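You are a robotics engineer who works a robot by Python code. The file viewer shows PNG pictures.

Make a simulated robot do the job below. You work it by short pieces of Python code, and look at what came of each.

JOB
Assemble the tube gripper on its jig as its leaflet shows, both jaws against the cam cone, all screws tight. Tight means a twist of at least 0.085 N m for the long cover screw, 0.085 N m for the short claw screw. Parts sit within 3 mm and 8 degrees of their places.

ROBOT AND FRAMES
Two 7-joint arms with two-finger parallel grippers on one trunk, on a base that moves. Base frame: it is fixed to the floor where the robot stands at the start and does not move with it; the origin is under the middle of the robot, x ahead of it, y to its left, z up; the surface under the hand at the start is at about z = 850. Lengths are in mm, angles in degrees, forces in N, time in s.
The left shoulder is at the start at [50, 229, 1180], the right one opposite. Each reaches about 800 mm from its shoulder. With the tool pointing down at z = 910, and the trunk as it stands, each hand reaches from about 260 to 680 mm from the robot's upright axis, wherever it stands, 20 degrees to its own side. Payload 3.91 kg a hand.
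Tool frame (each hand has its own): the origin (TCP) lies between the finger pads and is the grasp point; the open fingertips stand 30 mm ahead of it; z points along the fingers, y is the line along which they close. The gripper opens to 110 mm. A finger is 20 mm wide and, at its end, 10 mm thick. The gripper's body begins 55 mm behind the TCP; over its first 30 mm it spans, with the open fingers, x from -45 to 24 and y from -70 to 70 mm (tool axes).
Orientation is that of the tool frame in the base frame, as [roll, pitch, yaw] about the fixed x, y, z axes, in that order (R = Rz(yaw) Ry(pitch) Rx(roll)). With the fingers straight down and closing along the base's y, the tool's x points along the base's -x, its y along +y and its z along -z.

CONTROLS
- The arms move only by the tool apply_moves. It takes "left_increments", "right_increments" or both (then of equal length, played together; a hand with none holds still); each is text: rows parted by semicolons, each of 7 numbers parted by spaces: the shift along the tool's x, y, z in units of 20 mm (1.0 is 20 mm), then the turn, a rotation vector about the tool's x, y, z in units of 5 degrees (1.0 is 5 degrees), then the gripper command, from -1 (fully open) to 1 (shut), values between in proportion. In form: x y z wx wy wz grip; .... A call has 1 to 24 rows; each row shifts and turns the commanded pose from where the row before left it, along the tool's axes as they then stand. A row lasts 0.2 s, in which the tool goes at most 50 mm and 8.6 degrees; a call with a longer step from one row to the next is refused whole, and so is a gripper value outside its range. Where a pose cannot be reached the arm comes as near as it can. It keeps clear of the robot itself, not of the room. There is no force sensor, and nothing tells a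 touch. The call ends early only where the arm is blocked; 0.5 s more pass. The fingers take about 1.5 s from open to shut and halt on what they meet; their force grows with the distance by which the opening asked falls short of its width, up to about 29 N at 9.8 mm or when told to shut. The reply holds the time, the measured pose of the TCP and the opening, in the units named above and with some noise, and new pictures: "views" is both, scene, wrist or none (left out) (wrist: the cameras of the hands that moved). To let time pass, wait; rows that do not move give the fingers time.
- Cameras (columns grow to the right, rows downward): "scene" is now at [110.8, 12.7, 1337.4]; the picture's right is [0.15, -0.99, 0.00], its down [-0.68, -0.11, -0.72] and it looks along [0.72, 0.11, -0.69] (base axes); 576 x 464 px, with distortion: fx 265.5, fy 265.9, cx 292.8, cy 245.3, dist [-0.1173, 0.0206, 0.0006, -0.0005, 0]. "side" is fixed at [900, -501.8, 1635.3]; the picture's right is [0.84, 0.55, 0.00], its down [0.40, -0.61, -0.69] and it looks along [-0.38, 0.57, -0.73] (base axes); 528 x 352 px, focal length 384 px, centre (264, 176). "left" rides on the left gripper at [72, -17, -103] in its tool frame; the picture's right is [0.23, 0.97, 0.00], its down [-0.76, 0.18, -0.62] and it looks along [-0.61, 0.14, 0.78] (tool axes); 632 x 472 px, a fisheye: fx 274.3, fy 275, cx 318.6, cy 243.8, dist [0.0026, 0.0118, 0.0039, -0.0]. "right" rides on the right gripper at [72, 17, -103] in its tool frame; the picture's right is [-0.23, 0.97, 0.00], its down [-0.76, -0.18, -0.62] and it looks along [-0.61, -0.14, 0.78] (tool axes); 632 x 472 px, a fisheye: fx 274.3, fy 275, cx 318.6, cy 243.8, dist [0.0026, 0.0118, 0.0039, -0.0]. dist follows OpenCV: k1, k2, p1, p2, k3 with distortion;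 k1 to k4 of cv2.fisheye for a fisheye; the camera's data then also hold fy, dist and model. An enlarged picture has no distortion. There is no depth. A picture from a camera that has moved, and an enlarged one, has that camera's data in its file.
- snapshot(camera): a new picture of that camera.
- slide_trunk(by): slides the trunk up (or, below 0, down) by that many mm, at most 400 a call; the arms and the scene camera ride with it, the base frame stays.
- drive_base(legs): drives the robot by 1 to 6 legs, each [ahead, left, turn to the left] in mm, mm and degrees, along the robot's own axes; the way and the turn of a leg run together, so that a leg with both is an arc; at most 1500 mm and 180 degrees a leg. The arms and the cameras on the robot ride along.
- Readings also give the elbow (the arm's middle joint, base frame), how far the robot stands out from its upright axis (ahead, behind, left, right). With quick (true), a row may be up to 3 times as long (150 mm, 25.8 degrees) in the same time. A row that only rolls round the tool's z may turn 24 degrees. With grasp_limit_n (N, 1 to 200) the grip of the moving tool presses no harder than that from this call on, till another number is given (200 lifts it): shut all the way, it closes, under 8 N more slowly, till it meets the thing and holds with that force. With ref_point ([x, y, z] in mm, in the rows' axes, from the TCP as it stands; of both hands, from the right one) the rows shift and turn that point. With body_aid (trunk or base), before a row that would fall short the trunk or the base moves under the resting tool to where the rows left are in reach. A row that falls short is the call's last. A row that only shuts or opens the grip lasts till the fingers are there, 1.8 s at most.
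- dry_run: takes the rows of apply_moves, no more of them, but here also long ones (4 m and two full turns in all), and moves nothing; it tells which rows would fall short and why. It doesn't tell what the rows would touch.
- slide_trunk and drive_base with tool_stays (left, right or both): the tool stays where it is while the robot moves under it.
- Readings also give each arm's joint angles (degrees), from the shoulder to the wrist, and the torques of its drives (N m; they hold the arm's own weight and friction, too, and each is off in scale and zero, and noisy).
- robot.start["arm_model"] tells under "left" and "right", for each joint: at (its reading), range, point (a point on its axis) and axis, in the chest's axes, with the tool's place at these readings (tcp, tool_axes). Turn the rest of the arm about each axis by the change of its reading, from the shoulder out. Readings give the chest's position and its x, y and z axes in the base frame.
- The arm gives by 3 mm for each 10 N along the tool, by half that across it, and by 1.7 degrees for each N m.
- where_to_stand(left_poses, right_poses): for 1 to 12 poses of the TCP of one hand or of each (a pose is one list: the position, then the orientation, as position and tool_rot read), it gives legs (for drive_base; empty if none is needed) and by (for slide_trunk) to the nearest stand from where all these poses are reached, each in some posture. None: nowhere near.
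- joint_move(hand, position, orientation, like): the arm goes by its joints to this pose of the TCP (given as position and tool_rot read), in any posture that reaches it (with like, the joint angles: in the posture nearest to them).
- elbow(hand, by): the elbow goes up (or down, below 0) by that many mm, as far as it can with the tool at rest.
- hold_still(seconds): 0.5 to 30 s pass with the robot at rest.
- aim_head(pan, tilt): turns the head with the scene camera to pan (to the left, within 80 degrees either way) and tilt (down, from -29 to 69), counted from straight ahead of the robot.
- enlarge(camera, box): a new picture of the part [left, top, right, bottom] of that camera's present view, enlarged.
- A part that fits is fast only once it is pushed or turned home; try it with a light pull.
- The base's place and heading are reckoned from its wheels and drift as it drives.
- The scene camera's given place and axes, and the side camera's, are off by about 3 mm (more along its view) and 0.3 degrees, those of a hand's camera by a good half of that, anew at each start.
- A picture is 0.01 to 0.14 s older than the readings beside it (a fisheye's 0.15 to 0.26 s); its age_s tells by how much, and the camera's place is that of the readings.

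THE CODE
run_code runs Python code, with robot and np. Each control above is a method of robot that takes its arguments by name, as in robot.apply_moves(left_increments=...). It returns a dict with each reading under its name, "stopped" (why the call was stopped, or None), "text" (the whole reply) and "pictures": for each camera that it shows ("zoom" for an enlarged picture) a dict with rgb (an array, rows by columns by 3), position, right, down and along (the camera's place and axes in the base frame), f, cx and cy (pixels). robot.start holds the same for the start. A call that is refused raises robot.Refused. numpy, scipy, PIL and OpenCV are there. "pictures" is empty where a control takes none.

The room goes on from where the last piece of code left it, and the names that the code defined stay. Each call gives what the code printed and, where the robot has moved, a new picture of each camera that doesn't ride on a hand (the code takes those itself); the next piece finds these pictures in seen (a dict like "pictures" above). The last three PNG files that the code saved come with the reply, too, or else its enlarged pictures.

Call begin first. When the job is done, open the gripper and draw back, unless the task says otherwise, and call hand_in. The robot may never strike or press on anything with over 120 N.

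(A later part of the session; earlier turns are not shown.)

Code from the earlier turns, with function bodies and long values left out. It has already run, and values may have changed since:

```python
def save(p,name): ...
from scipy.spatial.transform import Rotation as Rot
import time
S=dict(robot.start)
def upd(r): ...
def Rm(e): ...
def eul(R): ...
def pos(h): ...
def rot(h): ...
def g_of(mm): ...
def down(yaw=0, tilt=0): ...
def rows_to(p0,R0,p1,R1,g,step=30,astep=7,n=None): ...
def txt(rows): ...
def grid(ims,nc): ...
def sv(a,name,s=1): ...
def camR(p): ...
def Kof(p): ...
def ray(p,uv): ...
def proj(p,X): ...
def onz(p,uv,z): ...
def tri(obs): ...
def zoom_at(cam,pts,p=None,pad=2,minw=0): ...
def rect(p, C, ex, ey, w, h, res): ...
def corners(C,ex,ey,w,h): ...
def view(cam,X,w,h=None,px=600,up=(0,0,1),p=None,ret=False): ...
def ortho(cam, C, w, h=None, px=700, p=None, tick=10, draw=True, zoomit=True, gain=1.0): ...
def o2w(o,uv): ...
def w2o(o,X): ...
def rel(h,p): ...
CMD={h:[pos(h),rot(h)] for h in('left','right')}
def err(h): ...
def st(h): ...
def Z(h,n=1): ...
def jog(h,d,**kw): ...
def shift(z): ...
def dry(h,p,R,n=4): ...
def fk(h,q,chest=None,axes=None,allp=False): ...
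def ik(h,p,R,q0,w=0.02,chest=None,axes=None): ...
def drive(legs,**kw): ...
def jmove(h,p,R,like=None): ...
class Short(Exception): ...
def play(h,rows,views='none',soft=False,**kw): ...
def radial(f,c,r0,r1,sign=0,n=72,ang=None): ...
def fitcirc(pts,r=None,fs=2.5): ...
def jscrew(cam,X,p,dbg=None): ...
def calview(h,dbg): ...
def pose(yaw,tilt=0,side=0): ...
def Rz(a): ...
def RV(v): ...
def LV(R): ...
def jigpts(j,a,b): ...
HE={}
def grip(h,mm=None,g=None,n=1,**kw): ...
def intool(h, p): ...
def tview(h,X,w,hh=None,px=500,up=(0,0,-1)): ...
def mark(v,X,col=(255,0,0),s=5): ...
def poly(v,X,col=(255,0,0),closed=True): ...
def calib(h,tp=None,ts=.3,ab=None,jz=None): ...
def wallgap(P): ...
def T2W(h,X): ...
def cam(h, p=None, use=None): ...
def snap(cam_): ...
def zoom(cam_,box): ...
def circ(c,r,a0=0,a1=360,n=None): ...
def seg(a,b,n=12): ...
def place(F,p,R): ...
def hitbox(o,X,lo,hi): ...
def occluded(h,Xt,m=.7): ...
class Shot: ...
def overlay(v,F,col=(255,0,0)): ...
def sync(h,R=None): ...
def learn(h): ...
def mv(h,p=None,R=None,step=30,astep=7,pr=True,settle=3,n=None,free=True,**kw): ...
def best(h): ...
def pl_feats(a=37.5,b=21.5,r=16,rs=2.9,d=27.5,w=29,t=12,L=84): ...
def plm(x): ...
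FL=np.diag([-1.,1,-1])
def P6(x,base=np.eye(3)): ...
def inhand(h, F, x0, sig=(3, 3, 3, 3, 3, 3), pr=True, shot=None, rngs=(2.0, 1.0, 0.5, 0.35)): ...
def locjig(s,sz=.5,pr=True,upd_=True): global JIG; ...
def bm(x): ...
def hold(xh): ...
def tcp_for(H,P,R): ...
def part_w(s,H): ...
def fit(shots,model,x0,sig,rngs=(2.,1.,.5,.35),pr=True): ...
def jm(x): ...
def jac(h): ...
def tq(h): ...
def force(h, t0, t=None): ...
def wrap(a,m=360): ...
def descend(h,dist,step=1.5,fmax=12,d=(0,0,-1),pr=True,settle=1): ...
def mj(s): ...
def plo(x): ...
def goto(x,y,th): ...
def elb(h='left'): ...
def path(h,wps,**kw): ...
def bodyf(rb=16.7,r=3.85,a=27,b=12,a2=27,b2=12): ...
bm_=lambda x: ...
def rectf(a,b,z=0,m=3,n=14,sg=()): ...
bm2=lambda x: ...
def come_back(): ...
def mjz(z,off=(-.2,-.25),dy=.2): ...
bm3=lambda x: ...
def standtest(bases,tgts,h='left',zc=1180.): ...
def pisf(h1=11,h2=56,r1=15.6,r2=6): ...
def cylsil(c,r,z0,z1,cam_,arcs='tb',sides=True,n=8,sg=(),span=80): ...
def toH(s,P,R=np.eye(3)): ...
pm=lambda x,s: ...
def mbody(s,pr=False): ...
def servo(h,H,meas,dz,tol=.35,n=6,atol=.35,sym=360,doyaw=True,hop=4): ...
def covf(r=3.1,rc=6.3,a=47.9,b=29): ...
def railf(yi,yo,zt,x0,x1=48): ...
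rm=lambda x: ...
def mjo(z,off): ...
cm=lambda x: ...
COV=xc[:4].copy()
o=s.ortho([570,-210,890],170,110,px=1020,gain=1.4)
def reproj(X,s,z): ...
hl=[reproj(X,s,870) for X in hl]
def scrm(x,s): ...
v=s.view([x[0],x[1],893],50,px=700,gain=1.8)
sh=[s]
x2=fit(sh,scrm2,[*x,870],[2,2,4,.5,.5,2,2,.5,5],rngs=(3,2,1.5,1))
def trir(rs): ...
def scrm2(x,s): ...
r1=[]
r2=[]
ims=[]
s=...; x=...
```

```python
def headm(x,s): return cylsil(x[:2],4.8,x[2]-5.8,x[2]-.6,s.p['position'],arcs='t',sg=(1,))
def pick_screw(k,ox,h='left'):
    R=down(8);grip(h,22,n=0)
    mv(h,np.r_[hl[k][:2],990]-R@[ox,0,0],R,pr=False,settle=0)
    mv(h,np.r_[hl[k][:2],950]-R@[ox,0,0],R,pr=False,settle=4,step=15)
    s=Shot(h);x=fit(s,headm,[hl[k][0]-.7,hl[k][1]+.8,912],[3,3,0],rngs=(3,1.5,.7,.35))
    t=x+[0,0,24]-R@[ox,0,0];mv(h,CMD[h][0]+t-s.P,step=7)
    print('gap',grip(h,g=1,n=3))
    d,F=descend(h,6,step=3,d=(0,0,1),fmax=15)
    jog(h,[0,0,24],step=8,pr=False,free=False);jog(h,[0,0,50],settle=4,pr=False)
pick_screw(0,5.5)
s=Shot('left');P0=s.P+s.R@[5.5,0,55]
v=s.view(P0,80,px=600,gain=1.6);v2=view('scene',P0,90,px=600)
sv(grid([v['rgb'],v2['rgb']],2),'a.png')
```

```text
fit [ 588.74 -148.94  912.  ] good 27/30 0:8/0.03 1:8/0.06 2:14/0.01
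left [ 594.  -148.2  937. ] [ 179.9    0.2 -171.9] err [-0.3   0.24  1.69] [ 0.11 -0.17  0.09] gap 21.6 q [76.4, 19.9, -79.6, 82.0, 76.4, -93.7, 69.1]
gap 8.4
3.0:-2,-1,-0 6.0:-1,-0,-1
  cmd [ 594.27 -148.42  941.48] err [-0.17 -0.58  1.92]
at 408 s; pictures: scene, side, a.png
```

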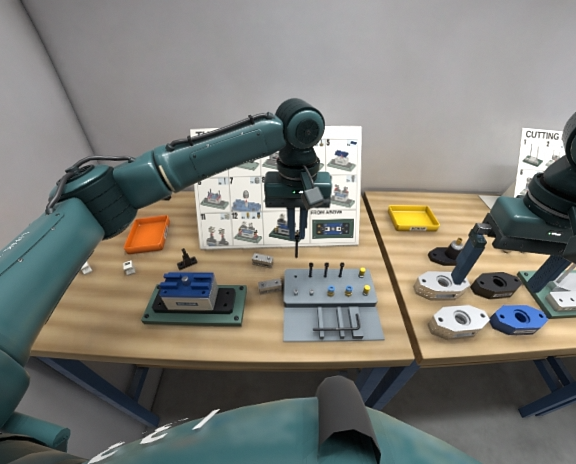

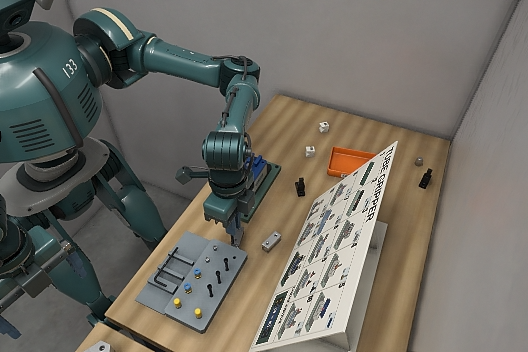

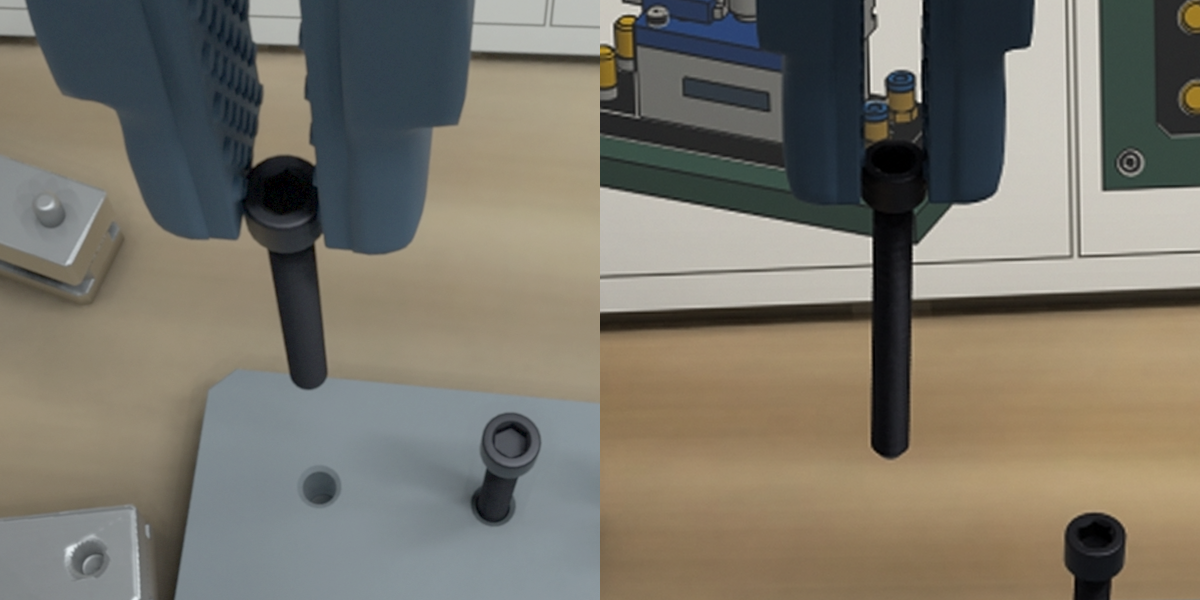

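```python
def unit(v): v=np.array(v,float);return v/np.linalg.norm(v)
def cyl(A,B,r,c,parts='sab',n=10,sg=(1,),span=70):
    # silhouette of a cylinder from A to B seen from c; tangents so that the outside is on their right
    A=np.array(A,float);B=np.array(B,float);u=unit(B-A);d=A-c;d=d-u*(d@u);D=np.linalg.norm(d);e1=d/D;e2=np.cross(u,e1);F=[]
    b=np.pi/2+np.arcsin(min(1,r/D));M=(A+B)/2
    def orient(P,T,inner):
        out=P-inner;sgn=np.sign((np.cross(P-c,T)*out).sum());return (P,T*sgn)+sg
    if 's' in parts:
        for sn in(1,-1):
            o=r*(e1*np.cos(b)+sn*e2*np.sin(b));P,T=seg(A+o,B+o,n);F.append(orient(P,T,P-o))
    for ch,E,O in(('a',A,B),('b',B,A)):
        if ch in parts:
            facing=((c-E)@(E-O))>0;a=np.radians(np.linspace(-span,span,12))+(0 if facing else np.pi)
            P=E+r*(np.cos(a)[:,None]*e1+np.sin(a)[:,None]*e2);T=-np.sin(a)[:,None]*e1+np.cos(a)[:,None]*e2;F.append(orient(P,T,E))
    return F
def scr_axis(x): return unit([np.tan(np.radians(x[3])),np.tan(np.radians(x[4])),1.])
def scr_t(x,s):   # tool frame: head top x,y,z, leans, length
    A=x[:3];u=scr_axis(x);c=s.p['position']
    return cyl(A+u*.6,A+u*5.8,4.8,c,'a',span=50)+cyl(A+u*.6,A+u*5.8,4.8,c,'b',span=75,sg=())+cyl(A+u*20,A+u*(x[5]-.8),x[6],c,'sb')
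st_=Shot('left','t')
x=fit(st_,scr_t,[5.5,0,24.5,0,0,60,2.9],[2,1,.01,.01,2,8,.2],rngs=(3,1.5,.7,.35));xs=x
v=st_.view([5.5,0,55],55,px=600,gain=1.6,up=(0,0,-1));overlay(v,scr_t(x,st_))
mv('left',[540,-60,1040],down(8+90+20),astep=8,settle=4)
sc=snap('scene');P,R=best('left');v2=view('scene',P+R@[5.5,0,45],100,px=600,p=sc)
for dx in (-2.9,2.9): poly(v2,[P+R@[x[0]+dx,0,32],P+R@[x[0]+dx,0,x[2]+x[5]]],closed=False)
poly(v2,[P+R@[10,-14,0],P+R@[10,-14,30],P+R@[-10,-14,30],P+R@[-10,-14,0]],(255,255,0),closed=False)
sv(grid([v['rgb'],v2['rgb']],2),'a.png')
```

```text
fit [ 5.29  0.07 24.5   0.    0.39 59.64  2.94] good 44/56 0:9/0.05 1:7/0.17 2:10/0.01 3:10/0.00 4:12/0.00
left [ 539.6  -59.8 1040.1] [179.9  -0.1 -62.1] err [-0.4  0.2  0.1] [-0.14  0.04 -0.1 ] gap 8.4 q [129.7, 28.8, -133.7, 103.3, 121.8, -64.4, 172.1]
at 412 s; pictures: scene, side, a.png
```

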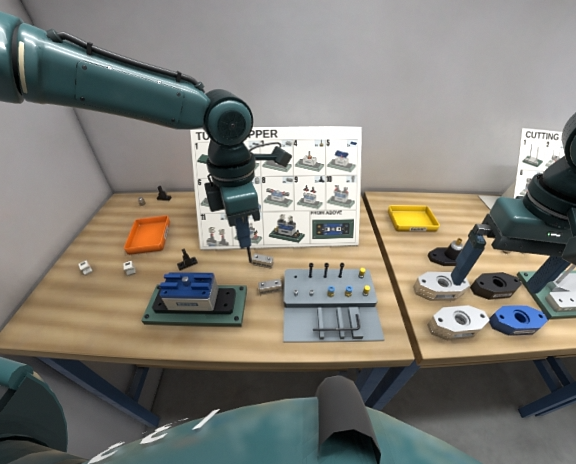

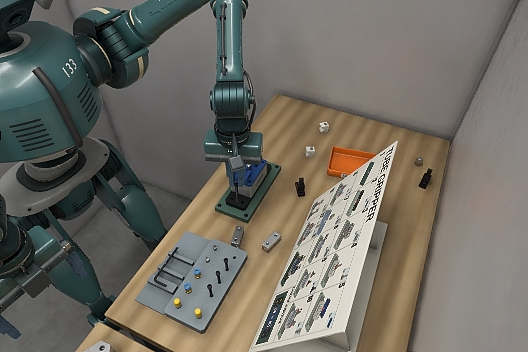

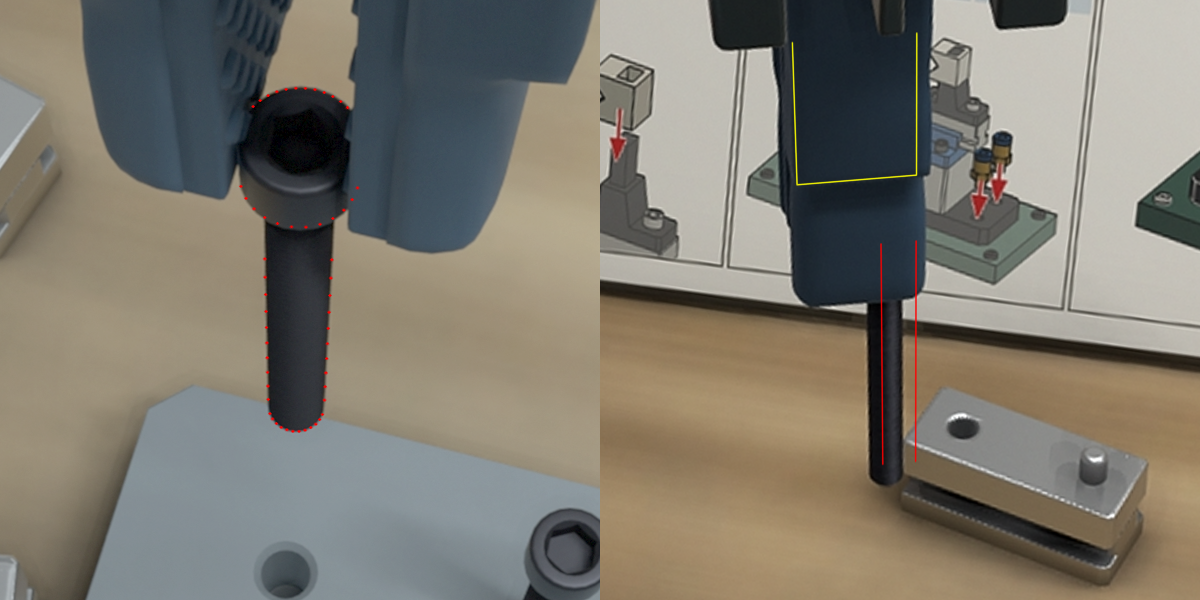

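```python
def hold_screw(x):
    u=scr_axis(x);R=Rot.align_vectors([-u],[[0,0,-1]])[0].as_matrix()@FL
    return (x[:3]+u*x[5],R)
Hs=hold_screw(xs);print(Hs[0])
def cpt(c,x,y,z=0): return np.array(c[:3])+Rz(c[3])@[x,y,z]
T=cpt(COV,-38,21.5)
mv('left',[520,30,1040],down(8),astep=8);print(S['left_elbow'])
mv('left',*tcp_for(Hs,T+[0,0,22],COV[3]+90),settle=4);elb()
RAILF=[f for f in railf(6.46,14.9,11.35,14.13,48)]
def covfull(): return [circ([i*38,j*21.5,-.8],3.34) for i in(1,-1) for j in(1,-1)]+[seg([44,29,-.2],[-44,29,-.2],20),seg([-44,-29,-.2],[44,-29,-.2],20)]+RAILF
CF=covfull()
def fitcov(s,F=None,pr=True,c0=None,rngs=(2,1,.5,.35),sig=(2,2,2,.5)):
    F=CF if F is None else F;s.get(corners(COV[:3],[1,0,0],[0,1,0],30,30),minw=150)
    return fit(s,lambda x:place(F,x[:3],x[3]),COV if c0 is None else c0,sig,rngs=rngs,pr=pr)
t0=time.time();s=Shot('left');c=fitcov(s);print(time.time()-t0,len(s.zs))
v=s.view(COV[:3],130,px=800,gain=1.3);sv(overlay(v,place(CF,c[:3],c[3])),'a.png')
```

```text
[ 5.29  0.47 84.14]
left [ 520.8   29.7 1038.5] [-179.9    0.2 -172.1] err [ 0.8 -0.3 -1.5] [-0.07 -0.21 -0.1 ] gap 8.4 q [120.0, 52.2, -119.0, 110.0, 105.3, -79.7, 60.4]
[323.6, 250.0, 1274.9]
left [ 511.6   94.6 1033.8] [-179.8    0.2 -171.5] err [ 0.94 -0.64 -1.17] [ 0.21 -0.17  0.21] gap 8.4 q [123.6, 62.5, -122.8, 110.3, 103.2, -82.5, 51.6]
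  elbow [279.1, 288.5, 1259.6] wall gap 192
fit [488.88  53.94 929.32 -81.68] good 212/248 0:28/0.04 1:26/0.03 2:28/0.04 3:28/0.06 4:20/0.06 5:20/0.17 6:8/0.04 7:8/0.06 8:4/0.02 9:4/0.02 10:8/0.02 11:8/0.03 12:4/0.02 13:4/0.02 14:8/0.08 15:8/0.02 16:4/0.03 17:4/0.02 18:8/0.04 19:8/0.01 20:4/0.02 21:4/0.05
8.355176210403442 5
at 417 s; pictures: scene, side, a.png
```

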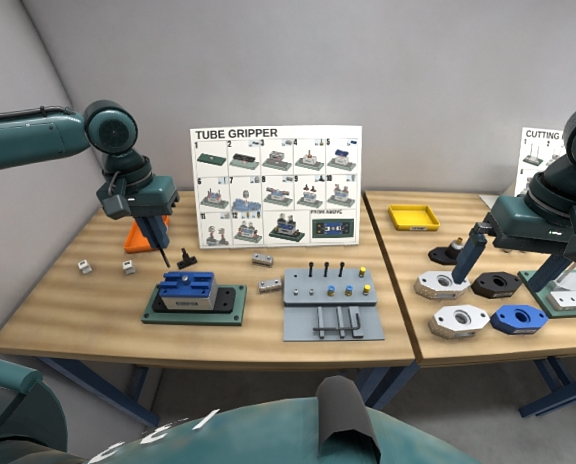

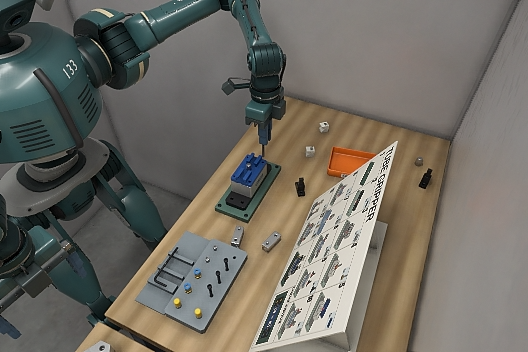

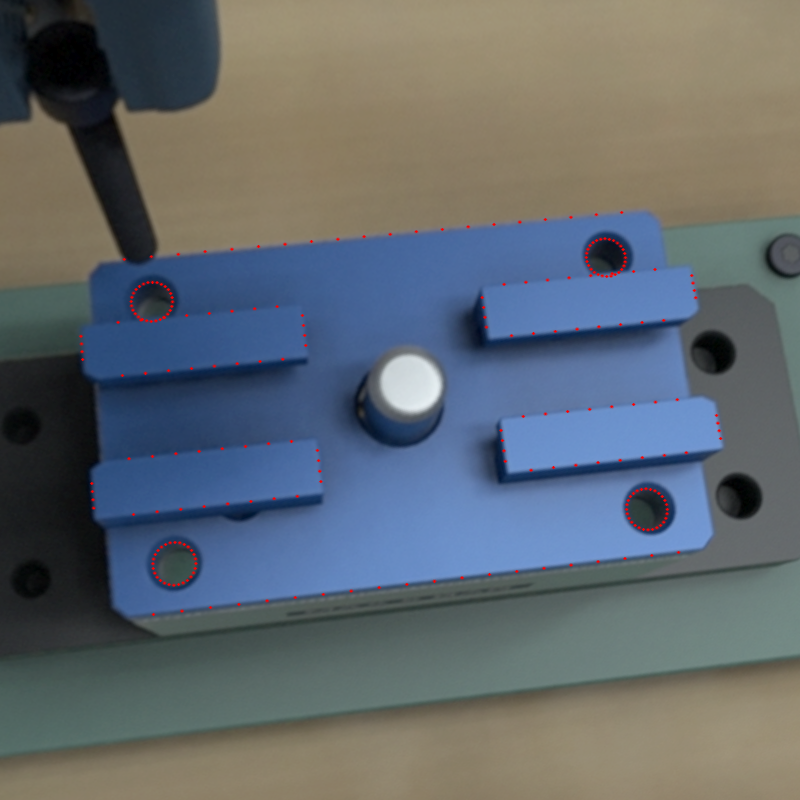

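```python
def mhole(x,y,z=0,F=None):
    def f(s):
        c=fitcov(s,F,pr=False);f.c=c
        if fit.good<60: print('poor cover fit',fit.good,fit.tot)
        return cpt(c,x,y,z),c[3]+90
    return f
m=mhole(-38,21.5)
servo('left',Hs,m,2.5,tol=.45,doyaw=False)
d,F=descend('left',10.5,step=1.5,fmax=7)
st_=Shot('left','t');xs2=fit(st_,lambda x,s:scr_t(x,s)[:2]+cyl(x[:3]+scr_axis(x)*20,x[:3]+scr_axis(x)*42,2.94,s.p['position'],'s'),xs,[1,1,1,0,2,0,0])
v=st_.view([5.5,0,60],55,px=500,gain=1.6,up=(0,0,-1));sv(v,'a.png')
```

```text
servo [ -1.68   0.37 -18.57] 0.0
  servo [ 0.91 -0.35  0.01] 0.0
  servo [0.78 1.01 0.29] 0.0
  servo [-0.34 -0.21  0.18] 0.0
1.5:0,0,2 3.0:1,1,2 4.5:0,0,2 6.0:-1,0,-0 7.5:0,0,-0 9.0:-0,0,1 10.5:-0,0,1
  cmd [ 510.26   96.02 1005.78] err [-0.16 -0.62  1.12]
fit [ 6.19 -0.22 22.9   0.    0.47 59.64  2.94] good 37/44 0:9/0.04 1:8/0.04 2:10/0.03 3:10/0.03
at 425 s; pictures: scene, side, a.png
```

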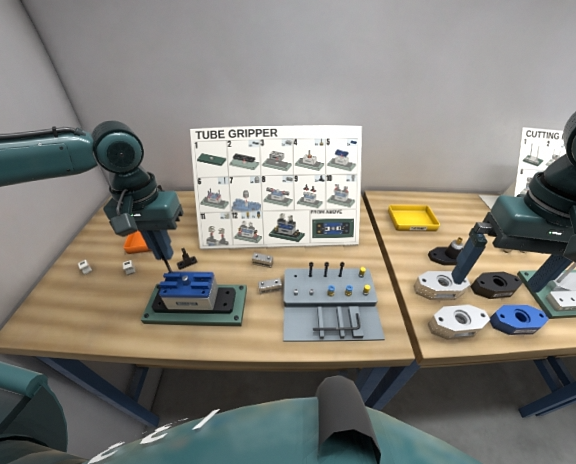

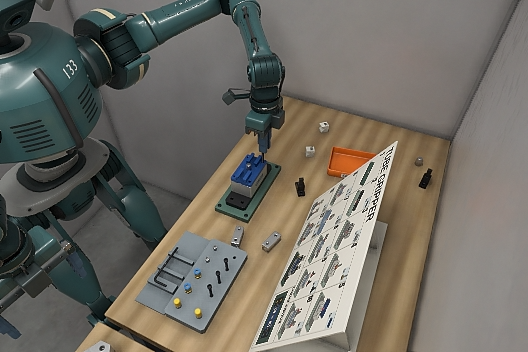

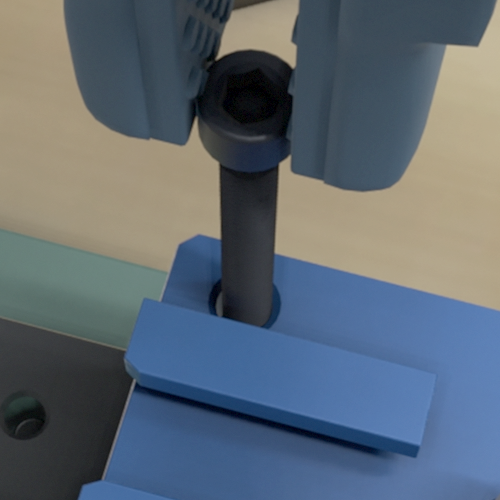

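```python
d,F=descend('left',36,step=3,fmax=7)
if d>35.9: d,F=descend('left',12,step=1,fmax=6)
s=Shot('left');c=fitcov(s,pr=False);print('tip',part_w(s,Hs)[0]-cpt(c,-38,21.5))
sv(grid([s.view(T+[0,0,8],55,px=450,gain=1.5)['rgb'],view('side',T+[0,0,8],70,px=450)['rgb']],2),'a.png')
```

```text
3.0:-0,0,-1 6.0:-1,0,-1 9.0:1,0,-2 12.0:0,1,0 15.0:-0,0,-1 18.0:1,-0,-1 21.0:1,1,-2 24.0:-1,0,0 27.0:-0,-1,-0 30.0:2,0,-1 33.0:0,1,-1 36.0:-0,0,1
  cmd [510.26  96.02 969.78] err [-0.46 -1.32  0.62]
1.0:1,-1,-1 2.0:0,-0,-2 3.0:2,1,-1 4.0:3,1,-1 5.0:1,-1,-2 6.0:1,1,2 7.0:0,1,2 8.0:0,1,5 9.0:-1,1,7 CONTACT
  cmd [510.26  96.02 960.78] err [ 0.44 -1.22  4.12]
tip [ -0.25   0.01 -49.3 ]
at 436 s; pictures: scene, side, a.png
```

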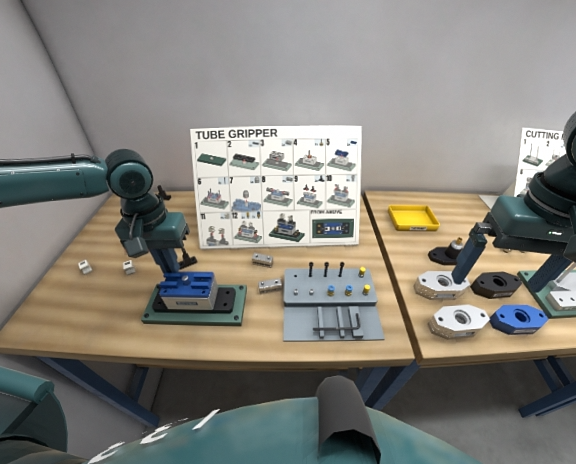

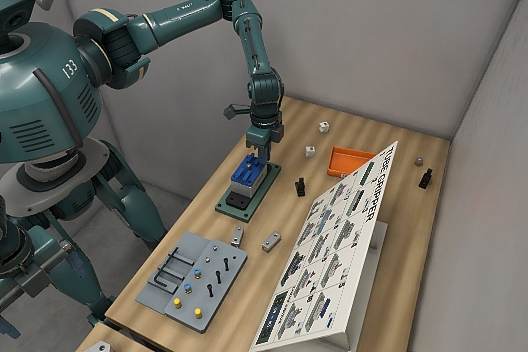

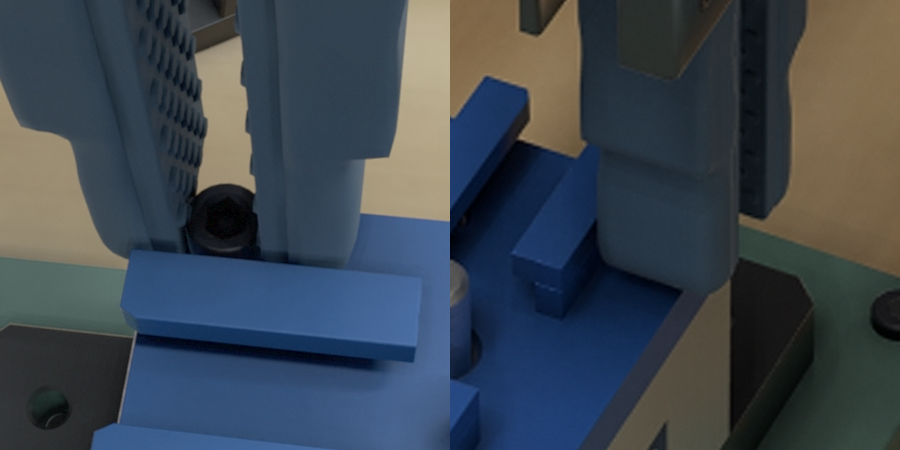

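```python
def release_screw(h='left',back=3):
    jog(h,[0,0,back],free=False,pr=False);grip(h,20,n=1);jog(h,[0,0,20],step=7,free=False,pr=False,settle=0);jog(h,[0,0,40],pr=False)
def place_screw(k,cx,cy):
    global xs,Hs
    ox=5.5*np.sign(cy)
    mv('left',[530,-60,1010],down(8),pr=False,settle=0)
    pick_screw(k,ox)
    st_=Shot('left','t')
    xs=fit(st_,scr_t,[ox,0,24.3,0,0,59.64,2.94],[2,1,.5,1.5,2,.01,0],rngs=(3,1.5,.7,.35));Hs=hold_screw(xs)
    v=st_.view([ox,0,55],55,px=350,gain=1.6,up=(0,0,-1));overlay(v,scr_t(xs,st_));place_screw.v=v;sv(v,'a.png')
    if fit.good<30 or abs(xs[0]-ox)>1.5 or abs(xs[3])>1.5: raise Exception('check the grip')
    T=cpt(COV,cx,cy)
    mv('left',[540,-60,1045],down(8),pr=False,settle=0)
    mv('left',*tcp_for(Hs,T+[0,0,28],COV[3]+90),pr=False,settle=0)
    mv('left',*tcp_for(Hs,T+[0,0,6],COV[3]+90),settle=4,step=10,pr=False)
    servo('left',Hs,mhole(cx,cy),2.5,tol=.5,doyaw=False)
    d,F=descend('left',10.5,step=1.5,fmax=7)
    if d<10.4: raise Exception('early contact')
    d,F=descend('left',36,step=3,fmax=7)
    if d<35.9: raise Exception('contact on the way')
    d,F=descend('left',12,step=1,fmax=6)
    s=Shot('left');c=fitcov(s,pr=False);tip=part_w(s,Hs)[0]-cpt(c,cx,cy);print('tip',tip)
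    sv(grid([v['rgb'],s.view(T+[0,0,8],55,px=350,gain=1.5)['rgb']],2),'a.png')
    if tip[2]>-47.5: raise Exception('not down')
    release_screw()
release_screw()
place_screw(1,38,21.5)
```

```text
fit [ 593.52 -183.18  912.  ] good 28/30 0:8/0.03 1:8/0.04 2:14/0.01
left [ 599.5 -182.1  934.4] [ 179.9    0.1 -172.1] err [-0.27 -0.09 -1.26] [ 0.1  -0.08 -0.09] gap 22.4 q [99.0, 11.0, -114.7, 76.2, 104.7, -70.2, 69.3]
gap 8.6
3.0:-1,-0,-1 6.0:-2,-1,-0
  cmd [ 599.75 -182.02  941.54] err [ 0.55 -0.98  0.36]
fit [ 7.33 -0.33 20.53 -0.44  0.32 59.64  2.94] good 50/56 0:10/0.03 1:9/0.02 2:10/0.04 3:10/0.03 4:12/0.02
Traceback (most recent call last):
  File "code78", line 28, in <module>
    place_screw(1,38,21.5)
    ~~~~~~~~~~~^^^^^^^^^^^
  File "code78", line 12, in place_screw
    if fit.good<30 or abs(xs[0]-ox)>1.5 or abs(xs[3])>1.5: raise Exception('check the grip')
                                                           ^^^^^^^^^^^^^^^^^^^^^^^^^^^^^^^^^
Exception: check the grip
at 452 s; pictures: scene, side, a.png
```

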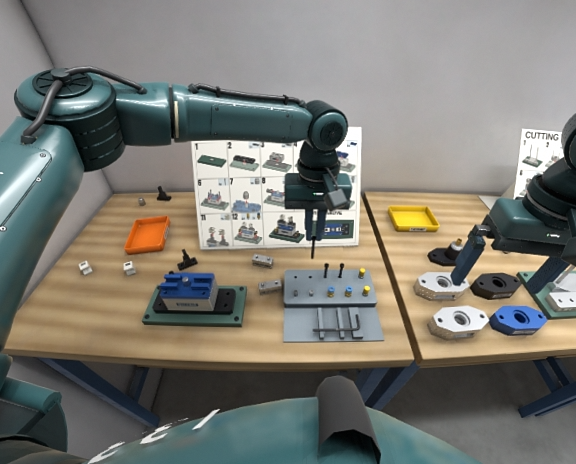

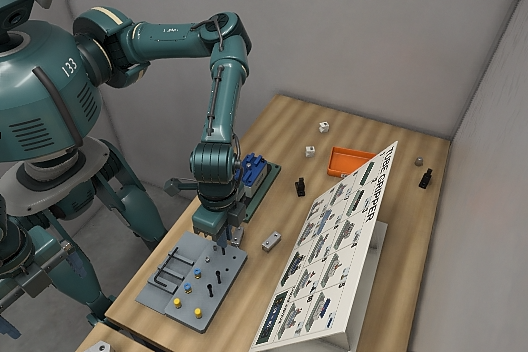

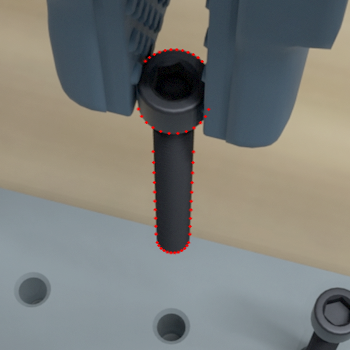

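```python
def scr_t(x,s):
    A=x[:3];u=scr_axis(x);c=s.p['position']
    return cyl(A+u*.6,A+u*5.8,x[7],c,'a',span=50)+cyl(A+u*.6,A+u*5.8,x[7],c,'b',span=60,sg=())+cyl(A+u*20,A+u*(x[5]-.8),x[6],c,'sb')
def grip_screw(ox):
    global xs,Hs
    st_=Shot('left','t')
    xs=fit(st_,scr_t,[ox,0,23.7,0,0,59.64,2.96,4.87],[2,1,0,1.5,2,0,.1,.1],rngs=(3,1.5,.7,.35))
    z=23.7+np.clip(-xs[1]/18.4*128,-2.5,2.5)*.75;xs[:3]=HE['left'][0]+(xs[:3]-HE['left'][0])*(z+104.47)/(23.7+104.47)
    xs=fit(st_,scr_t,xs,[2,1,0,1.5,2,0,.1,.1],rngs=(.7,.35));Hs=hold_screw(xs);print('tip in tool',Hs[0])
    v=st_.view([ox,0,55],55,px=350,gain=1.6,up=(0,0,-1));overlay(v,scr_t(xs,st_));sv(v,'a.png');grip_screw.v=v
    if fit.good<30 or abs(xs[0]-ox)>2 or abs(xs[3])>2: raise Exception('check the grip')
def put_screw(cx,cy):
    T=cpt(COV,cx,cy)
    mv('left',[540,-60,1045],down(8),pr=False,settle=0)
    mv('left',*tcp_for(Hs,T+[0,0,28],COV[3]+90),pr=False,settle=0)
    mv('left',*tcp_for(Hs,T+[0,0,6],COV[3]+90),settle=4,step=10,pr=False)
    servo('left',Hs,mhole(cx,cy),2.5,tol=.5,doyaw=False)
    d,F=descend('left',10.5,step=1.5,fmax=7)
    if d<10.4: raise Exception('early contact')
    d,F=descend('left',36,step=3,fmax=7)
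    if d<35.9: raise Exception('contact on the way')
    d,F=descend('left',12,step=1,fmax=6)
    s=Shot('left');c=fitcov(s,pr=False);tip=part_w(s,Hs)[0]-cpt(c,cx,cy);print('tip',tip)
    sv(grid([grip_screw.v['rgb'],s.view(T+[0,0,8],55,px=350,gain=1.5)['rgb']],2),'a.png')
    if tip[2]>-47.5: raise Exception('not down')
    release_screw()
grip_screw(5.5);put_screw(38,21.5)
```

```text
fit [ 5.68  0.11 23.7   0.1   0.2  59.64  2.96  4.98] good 49/56 0:8/0.02 1:9/0.03 2:10/0.00 3:10/0.02 4:12/0.01
fit [ 5.98  0.03 23.14  0.01  0.22 59.64  2.95  4.97] good 49/56 0:9/0.01 1:9/0.01 2:10/0.01 3:10/0.02 4:12/0.00
tip in tool [ 5.99  0.26 82.78]
  servo [ 0.8   0.19 -3.35] 0.0
  servo [-0.26 -0.02 -0.14] 0.0
1.5:0,-0,2 3.0:-1,-0,1 4.5:-1,-0,1 6.0:-2,0,2 7.5:-0,0,1 9.0:-0,-0,2 10.5:-1,-0,1
  cmd [ 523.04   20.28 1003.75] err [1.26 0.32 0.15]
3.0:1,1,1 6.0:1,0,0 9.0:-1,0,1 12.0:-0,1,1 15.0:-0,-1,-1 18.0:0,0,1 21.0:2,1,1 24.0:2,-0,1 27.0:-0,0,2 30.0:-1,0,1 33.0:-0,-0,1 36.0:1,0,0
  cmd [523.04  20.28 967.75] err [ 0.36 -0.08  0.95]
1.0:3,-0,-1 2.0:-1,0,1 3.0:0,-1,0 4.0:-0,-0,-0 5.0:1,-1,-1 6.0:-3,0,2 7.0:-2,-0,1 8.0:-3,1,3 9.0:-3,1,7 CONTACT
  cmd [523.04  20.28 958.75] err [0.36 0.82 4.05]
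tip [  0.13  -0.21 -49.9 ]
at 475 s; pictures: scene, side, a.png
```

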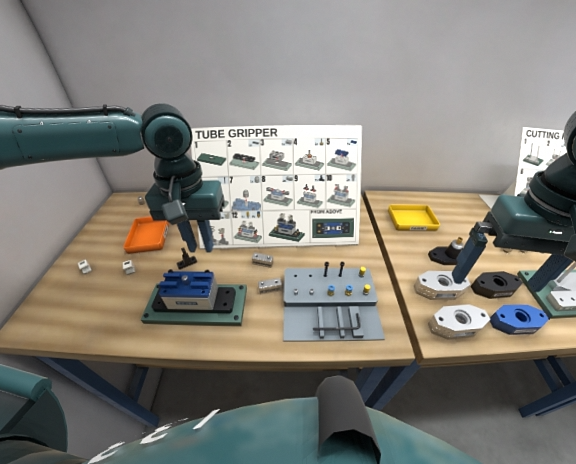

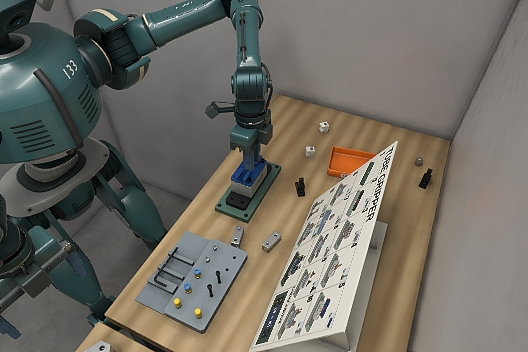

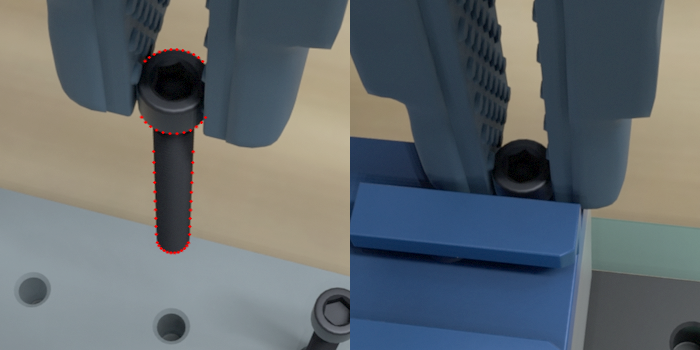

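```python
mv('left',[530,-60,1010],down(8),pr=False,settle=0)
pick_screw(2,-5.5);grip_screw(-5.5);put_screw(-38,-21.5)
```

```text
fit [ 598.68 -215.44  912.  ] good 30/30 0:8/0.04 1:8/0.03 2:14/0.01
left [ 593.7 -217.   936.9] [-180.     0.  -172.1] err [-0.35 -1.19  1.17] [-0.   -0.   -0.09] gap 22.4 q [97.9, 5.8, -113.6, 72.6, 104.9, -71.0, 71.2]
gap 8.4
3.0:-0,-1,-1 6.0:-2,-1,0
  cmd [ 594.01 -215.93  941.85] err [-0.81 -0.87  1.75]
fit [-3.79 -0.22 23.7  -0.38 -0.08 59.64  2.92  4.91] good 39/56 0:6/0.01 1:6/0.03 2:5/0.00 3:10/0.01 4:12/0.00
fit [-4.47 -0.04 24.85 -0.17 -0.14 59.64  2.94  4.95] good 39/56 0:6/0.02 1:6/0.03 2:5/0.02 3:10/0.02 4:12/0.00
tip in tool [-4.65 -0.19 84.49]
  servo [ 0.55  1.61 -2.21] 0.0
  servo [-0.42 -0.67 -0.99] 0.0
  servo [-0.53  0.32 -0.84] 0.0
  servo [-0.24 -0.78  0.02] 0.0
  servo [-0.03  0.25  0.07] 0.0
1.5:-2,0,0 3.0:0,-1,-3 4.5:-1,-0,-0 6.0:0,-0,1 7.5:-0,0,-0 9.0:-1,0,2 10.5:-1,-0,0
  cmd [ 458.19   88.29 1005.4 ] err [-0.89  0.61  1.2 ]
3.0:1,0,-0 6.0:0,1,0 9.0:0,-0,-0 12.0:-0,1,0 15.0:1,1,1 18.0:1,1,-1 21.0:1,1,0 24.0:-0,1,-0 27.0:1,1,-0 30.0:2,1,-0 33.0:3,0,0 36.0:0,-0,-0
  cmd [458.19  88.29 969.4 ] err [-0.69 -0.09  0.3 ]
1.0:1,-0,0 2.0:2,1,1 3.0:1,1,-1 4.0:2,-0,-1 5.0:2,0,0 6.0:2,0,2 7.0:0,1,5 8.0:1,2,7 CONTACT
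  cmd [458.19  88.29 961.4 ] err [-1.09  0.21  4.2 ]
tip [ -0.36  -0.46 -49.67]
at 516 s; pictures: scene, side, a.png
```

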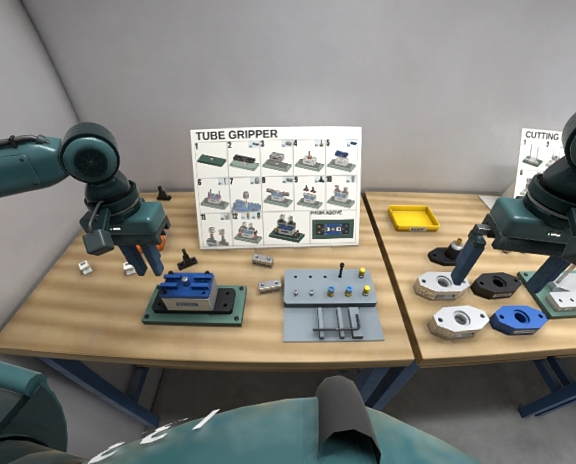

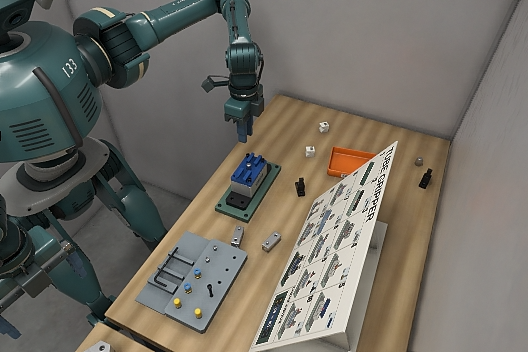

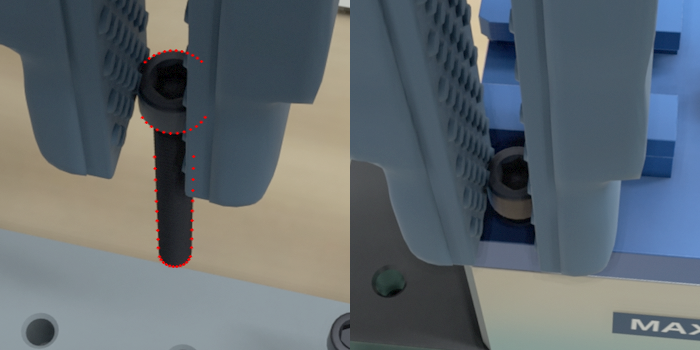

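```python
mv('left',[530,-60,1010],down(8),pr=False,settle=0)
pick_screw(3,-5.5);grip_screw(-5.5);put_screw(38,-21.5)
```

```text
fit [ 603.97 -248.99  912.  ] good 30/30 0:8/0.05 1:8/0.05 2:14/0.01
left [ 598.9 -250.3  934. ] [ 179.9    0.  -172.1] err [-0.68 -0.73 -1.88] [ 0.09  0.01 -0.09] gap 22.3 q [96.1, -0.1, -111.6, 65.3, 105.0, -73.3, 70.6]
gap 8.8
3.0:0,0,-2 6.0:1,-1,-0
  cmd [ 599.51 -249.64  941.69] err [0.89 0.04 0.41]
fit [-5.07  0.07 23.7   0.48 -0.62 59.64  2.96  5.  ] good 39/56 0:6/0.01 1:7/0.03 2:4/0.01 3:10/0.02 4:12/0.00
fit [-4.85  0.   23.33  0.41 -0.59 59.64  2.96  4.99] good 38/56 0:6/0.01 1:6/0.03 2:4/0.01 3:10/0.01 4:12/0.01
tip in tool [-4.42 -0.61 82.96]
  servo [ 0.4   0.24 -1.94] 0.0
  servo [ 0.42  0.27 -0.6 ] 0.0
1.5:-1,0,1 3.0:-0,0,1 4.5:-0,1,2 6.0:0,1,1 7.5:2,1,2 9.0:-0,1,2 10.5:-1,-0,1
  cmd [ 469.23   12.34 1005.35] err [-0.83  0.46  0.65]
3.0:1,-0,1 6.0:2,1,2 9.0:3,1,1 12.0:3,-0,0 15.0:2,1,-0 18.0:2,1,0 21.0:1,1,1 24.0:1,0,0 27.0:1,1,0 30.0:4,-0,-1 33.0:2,0,1 36.0:3,0,-1
  cmd [469.23  12.34 969.35] err [-0.23  0.56  0.35]
1.0:-1,0,1 2.0:-1,1,1 3.0:-2,0,1 4.0:-2,0,0 5.0:-0,-0,0 6.0:-1,1,1 7.0:-2,-0,1 8.0:-0,1,3 9.0:-1,1,5 10.0:-2,1,6 CONTACT
  cmd [469.23  12.34 959.35] err [-0.53  0.56  4.55]
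tip [ -0.37  -0.4  -49.73]
at 554 s; pictures: scene, side, a.png
```

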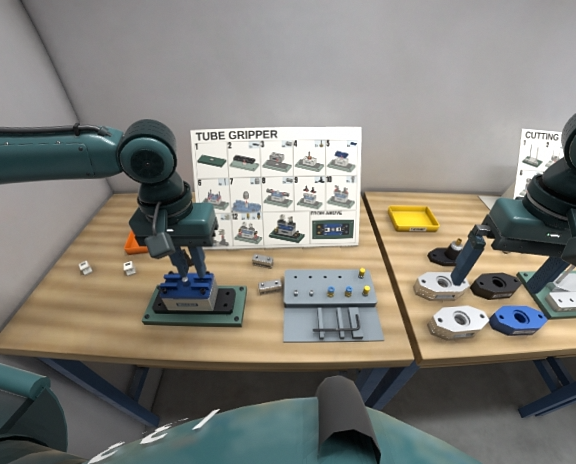

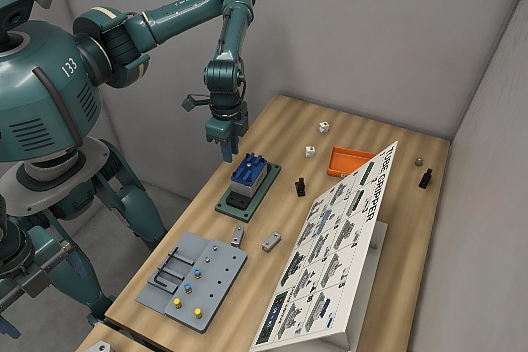

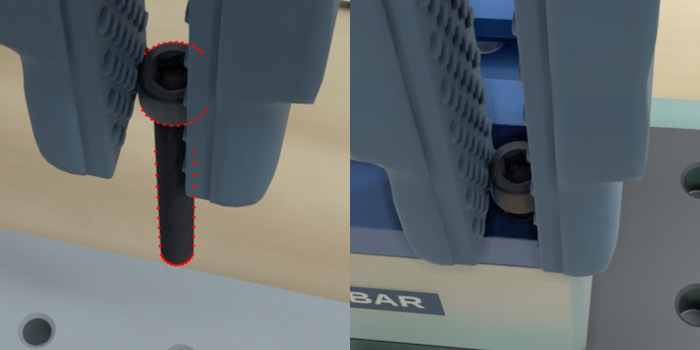

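```python
grip('left',100,n=0)
mv('left',[492,54,1000],down(8),settle=4,pr=False)
s=Shot('left');c=fitcov(s,CF[4:]);COV=c.copy()
v1=s.view(COV[:3],115,80,px=900,gain=1.5)
path('left',[([500,-100,1030],down(8)),([490,-250,960],down(8))],settle=4)
s=Shot('left');o=s.ortho([478,-245,870],130,90,px=1040,gain=1.5)
sv(v1,'a.png');sv(o,'b.png');sv(view('scene',[475,-245,865],130,80,px=800),'c.png')
```

```text
fit [489.1   55.83 929.43 -81.29] good 129/136 0:20/0.10 1:20/0.05 2:8/0.08 3:8/0.12 4:4/0.11 5:4/0.03 6:8/0.07 7:8/0.08 8:4/0.08 9:4/0.04 10:8/0.07 11:8/0.13 12:4/0.02 13:4/0.03 14:8/0.12 15:8/0.07 16:4/0.02 17:4/0.11
left [ 487.9 -251.   958.9] [-179.9    0.  -172. ] err [-1.89 -0.9  -0.99] [-0.09 -0.01  0.  ] gap 99.8 q [103.0, 6.0, -110.5, 94.8, 101.9, -70.2, 93.0]
  elbow [444.3, 27.7, 1246.2] wall gap 472
at 561 s; pictures: scene, side, a.png, b.png, c.png
```

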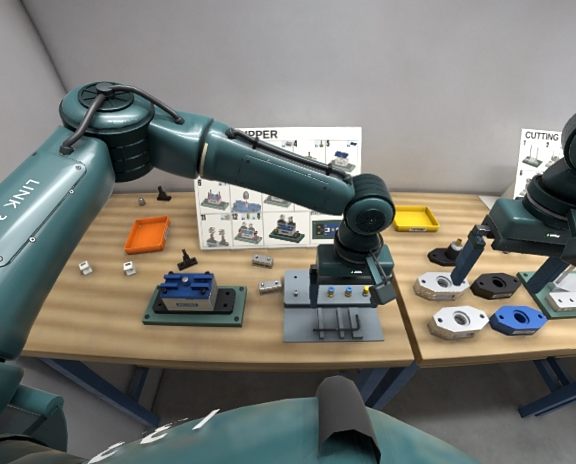

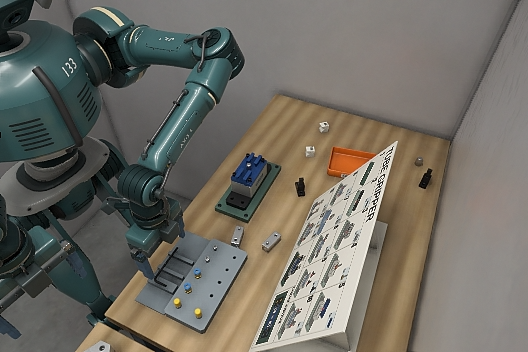

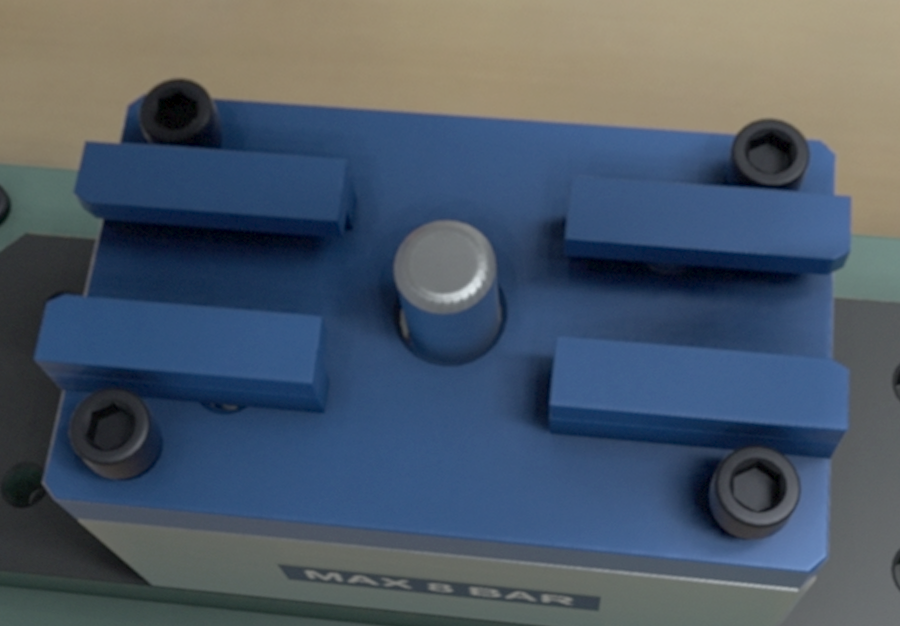

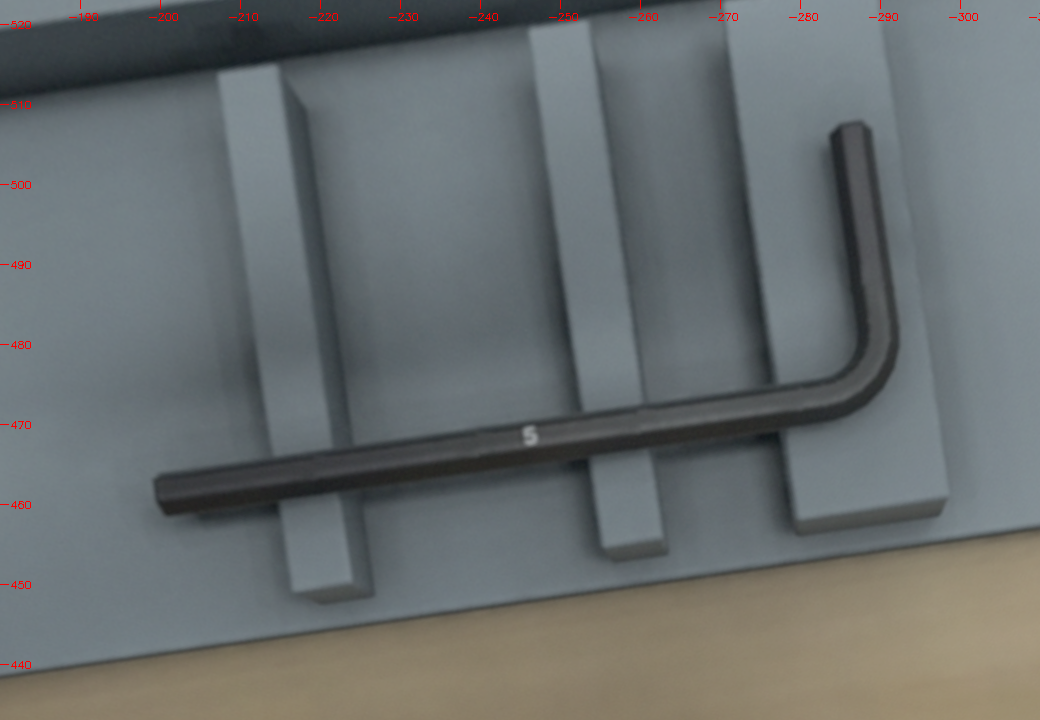

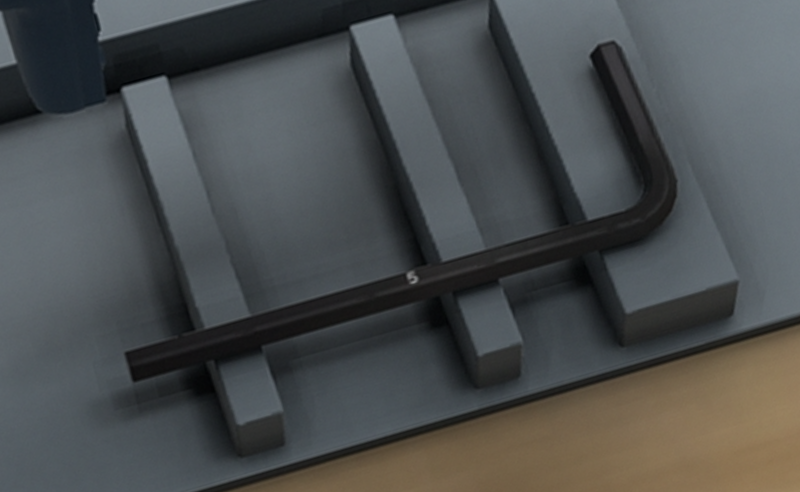

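```python
KEY0=o
def standtest(bases,tgts,h='left',zc=1180.):
    for base in bases:
        ch=np.array([base[0],base[1],zc]);ax=Rz(base[2]).T;out=[]
        for tgt,yw in tgts:
            q,e=ik(h,np.array(tgt,float),down(yw),[85,30,-80,80,87,-92,41],chest=ch,axes=ax);_,_,P=fk(h,q,ch,ax,True)
            out.append('q2 %d q4 %d q6 %d q7 %d e %.0f gap %d'%(q[1],q[3],q[5],q[6],e,wallgap(P[3])))
        print(base,' | '.join(out))
B=[(110,-80,0),(130,-90,0),(130,-90,10),(130,-130,15),(140,-110,5)]
standtest(B,[([505,95,1035],0),([462,89,1035],0),([470,12,1035],0),([482,98,1075],0)],'right')
standtest(B,[([620,280,1050],0),([465,-237,900],98-180)],'left')
print(S['chest position'],S['trunk travel left (down, up)']);st('right')
```

```text
(110, -80, 0) q2 -17 q4 66 q6 -97 q7 83 e 0 gap 696 | q2 -15 q4 77 q6 -97 q7 92 e 0 gap 708 | q2 0 q4 93 q6 -97 q7 93 e 0 gap 786 | q2 -17 q4 68 q6 -99 q7 87 e 0 gap 694
(130, -90, 0) q2 -18 q4 67 q6 -97 q7 86 e 0 gap 701 | q2 -17 q4 78 q6 -97 q7 95 e 0 gap 710 | q2 -2 q4 94 q6 -97 q7 97 e 0 gap 788 | q2 -19 q4 70 q6 -99 q7 90 e 0 gap 698
(130, -90, 10) q2 -5 q4 79 q6 -97 q7 95 e 0 gap 709 | q2 -5 q4 88 q6 -97 q7 103 e 0 gap 711 | q2 8 q4 103 q6 -97 q7 105 e 0 gap 788 | q2 -7 q4 80 q6 -99 q7 98 e 0 gap 703
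(130, -130, 15) q2 -7 q4 74 q6 -97 q7 96 e 0 gap 710 | q2 -7 q4 82 q6 -97 q7 104 e 0 gap 711 | q2 7 q4 100 q6 -97 q7 107 e 0 gap 787 | q2 -8 q4 75 q6 -100 q7 99 e 0 gap 703
(140, -110, 5) q2 -16 q4 70 q6 -97 q7 91 e 0 gap 707 | q2 -15 q4 79 q6 -97 q7 99 e 0 gap 712 | q2 0 q4 96 q6 -97 q7 102 e 0 gap 789 | q2 -17 q4 71 q6 -99 q7 94 e 0 gap 701
(110, -80, 0) q2 56 q4 83 q6 -101 q7 26 e 0 gap 94 | q2 -12 q4 77 q6 -85 q7 9 e 0 gap 439
(130, -90, 0) q2 60 q4 88 q6 -101 q7 27 e 0 gap 92 | q2 -10 q4 83 q6 -86 q7 13 e 0 gap 441
(130, -90, 10) q2 43 q4 76 q6 -100 q7 23 e 0 gap 109 | q2 -21 q4 74 q6 -85 q7 5 e 0 gap 438
(130, -130, 15) q2 36 q4 65 q6 -99 q7 14 e 0 gap 153 | q2 -19 q4 79 q6 -85 q7 3 e 0 gap 437
(140, -110, 5) q2 54 q4 83 q6 -101 q7 23 e 0 gap 109 | q2 -12 q4 85 q6 -86 q7 12 e 0 gap 440
[87.5, -208.1, 1183.3] [-401.0, 102.0]
right [ 464.4 -459.  1078.5] [179.9  -0.2 179.4] err [0.2 0.3 0.8] [0. 0. 0.] gap 109.6 q [92.2, 60.7, -75.7, 119.8, 99.3, -103.5, 60.3]
at 561 s; pictures: none, as the robot has not moved
```

```python
def keyf(Ll,Ls,c,r=2.75):
    # key frame: origin where the axes cross, long arm along +y, short arm along +x, lying flat
    return cyl([0,14,0],[0,Ll-3,0],r,c,'s',n=16)+cyl([14,0,0],[Ls-2,0,0],r,c,'s',n=8)+[seg([1.2,Ll,0],[-1.2,Ll,0],3)+(1,),seg([Ls,-1.2,0],[Ls,1.2,0],3)+(1,)]
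def keym(x,s):
    R=Rz(x[3]);return place(keyf(x[4],x[5],R.T@(s.p['position']-x[:3]),x[6]),x[:3],R)
a,b=o2w(KEY0,(160,495)),o2w(KEY0,(800,403));print(a,b,np.degrees(np.arctan2(*(a-b)[[1,0]]))-90)
rs=[];ims=[];xk=np.array([474,-291,870,8.2,92.5,34.5,2.7])
for i,(P_,yw) in enumerate([(None,8),([470,-250,950],-82),([465,-235,930],-130)]):
    if P_: mv('left',P_,down(yw),astep=8,settle=4,pr=False)
    s=Shot('left')
    if i: 
        x0=xk.copy();x0[:3]=[475.5,-291.5,864];x0[4:6]=[95,36]
    else: x0=xk
    x=fit(s,keym,x0,[3,3,0,1,3,3,.2],rngs=(4,2,1,.5));rs.append((s.p['position'],x[:3].copy()))
    ims.append(overlay(s.view([480,-250,866],120,px=420,gain=1.5),keym(x,s))['rgb'])
print(trir(rs));sv(grid(ims,3),'a.png')
```

```text
[ 461.06 -200.06  870.  ] [ 472.56 -280.06  870.  ] 8.180229882497528
fit [ 472.93 -290.04  870.      8.16   91.53   35.1     3.61] good 38/54 0:15/0.03 1:16/0.04 2:6/0.72 3:8/0.02 4:3/0.08 5:3/0.03
fit [ 477.32 -293.8   864.      8.17   93.37   32.24    0.67] good 45/54 0:16/0.00 1:16/0.02 3:8/0.01 4:3/0.14 5:3/0.14
fit [ 479.5  -294.83  864.     11.31   94.71   36.05    3.16] good 14/51 0:11/0.34 1:9/0.28 2:6/0.14 3:4/0.10 4:3/0.02
(array([ 477.  , -291.97,  865.84]), [3.23, 0.65, 2.99])
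at 566 s; pictures: scene, side, a.png
```

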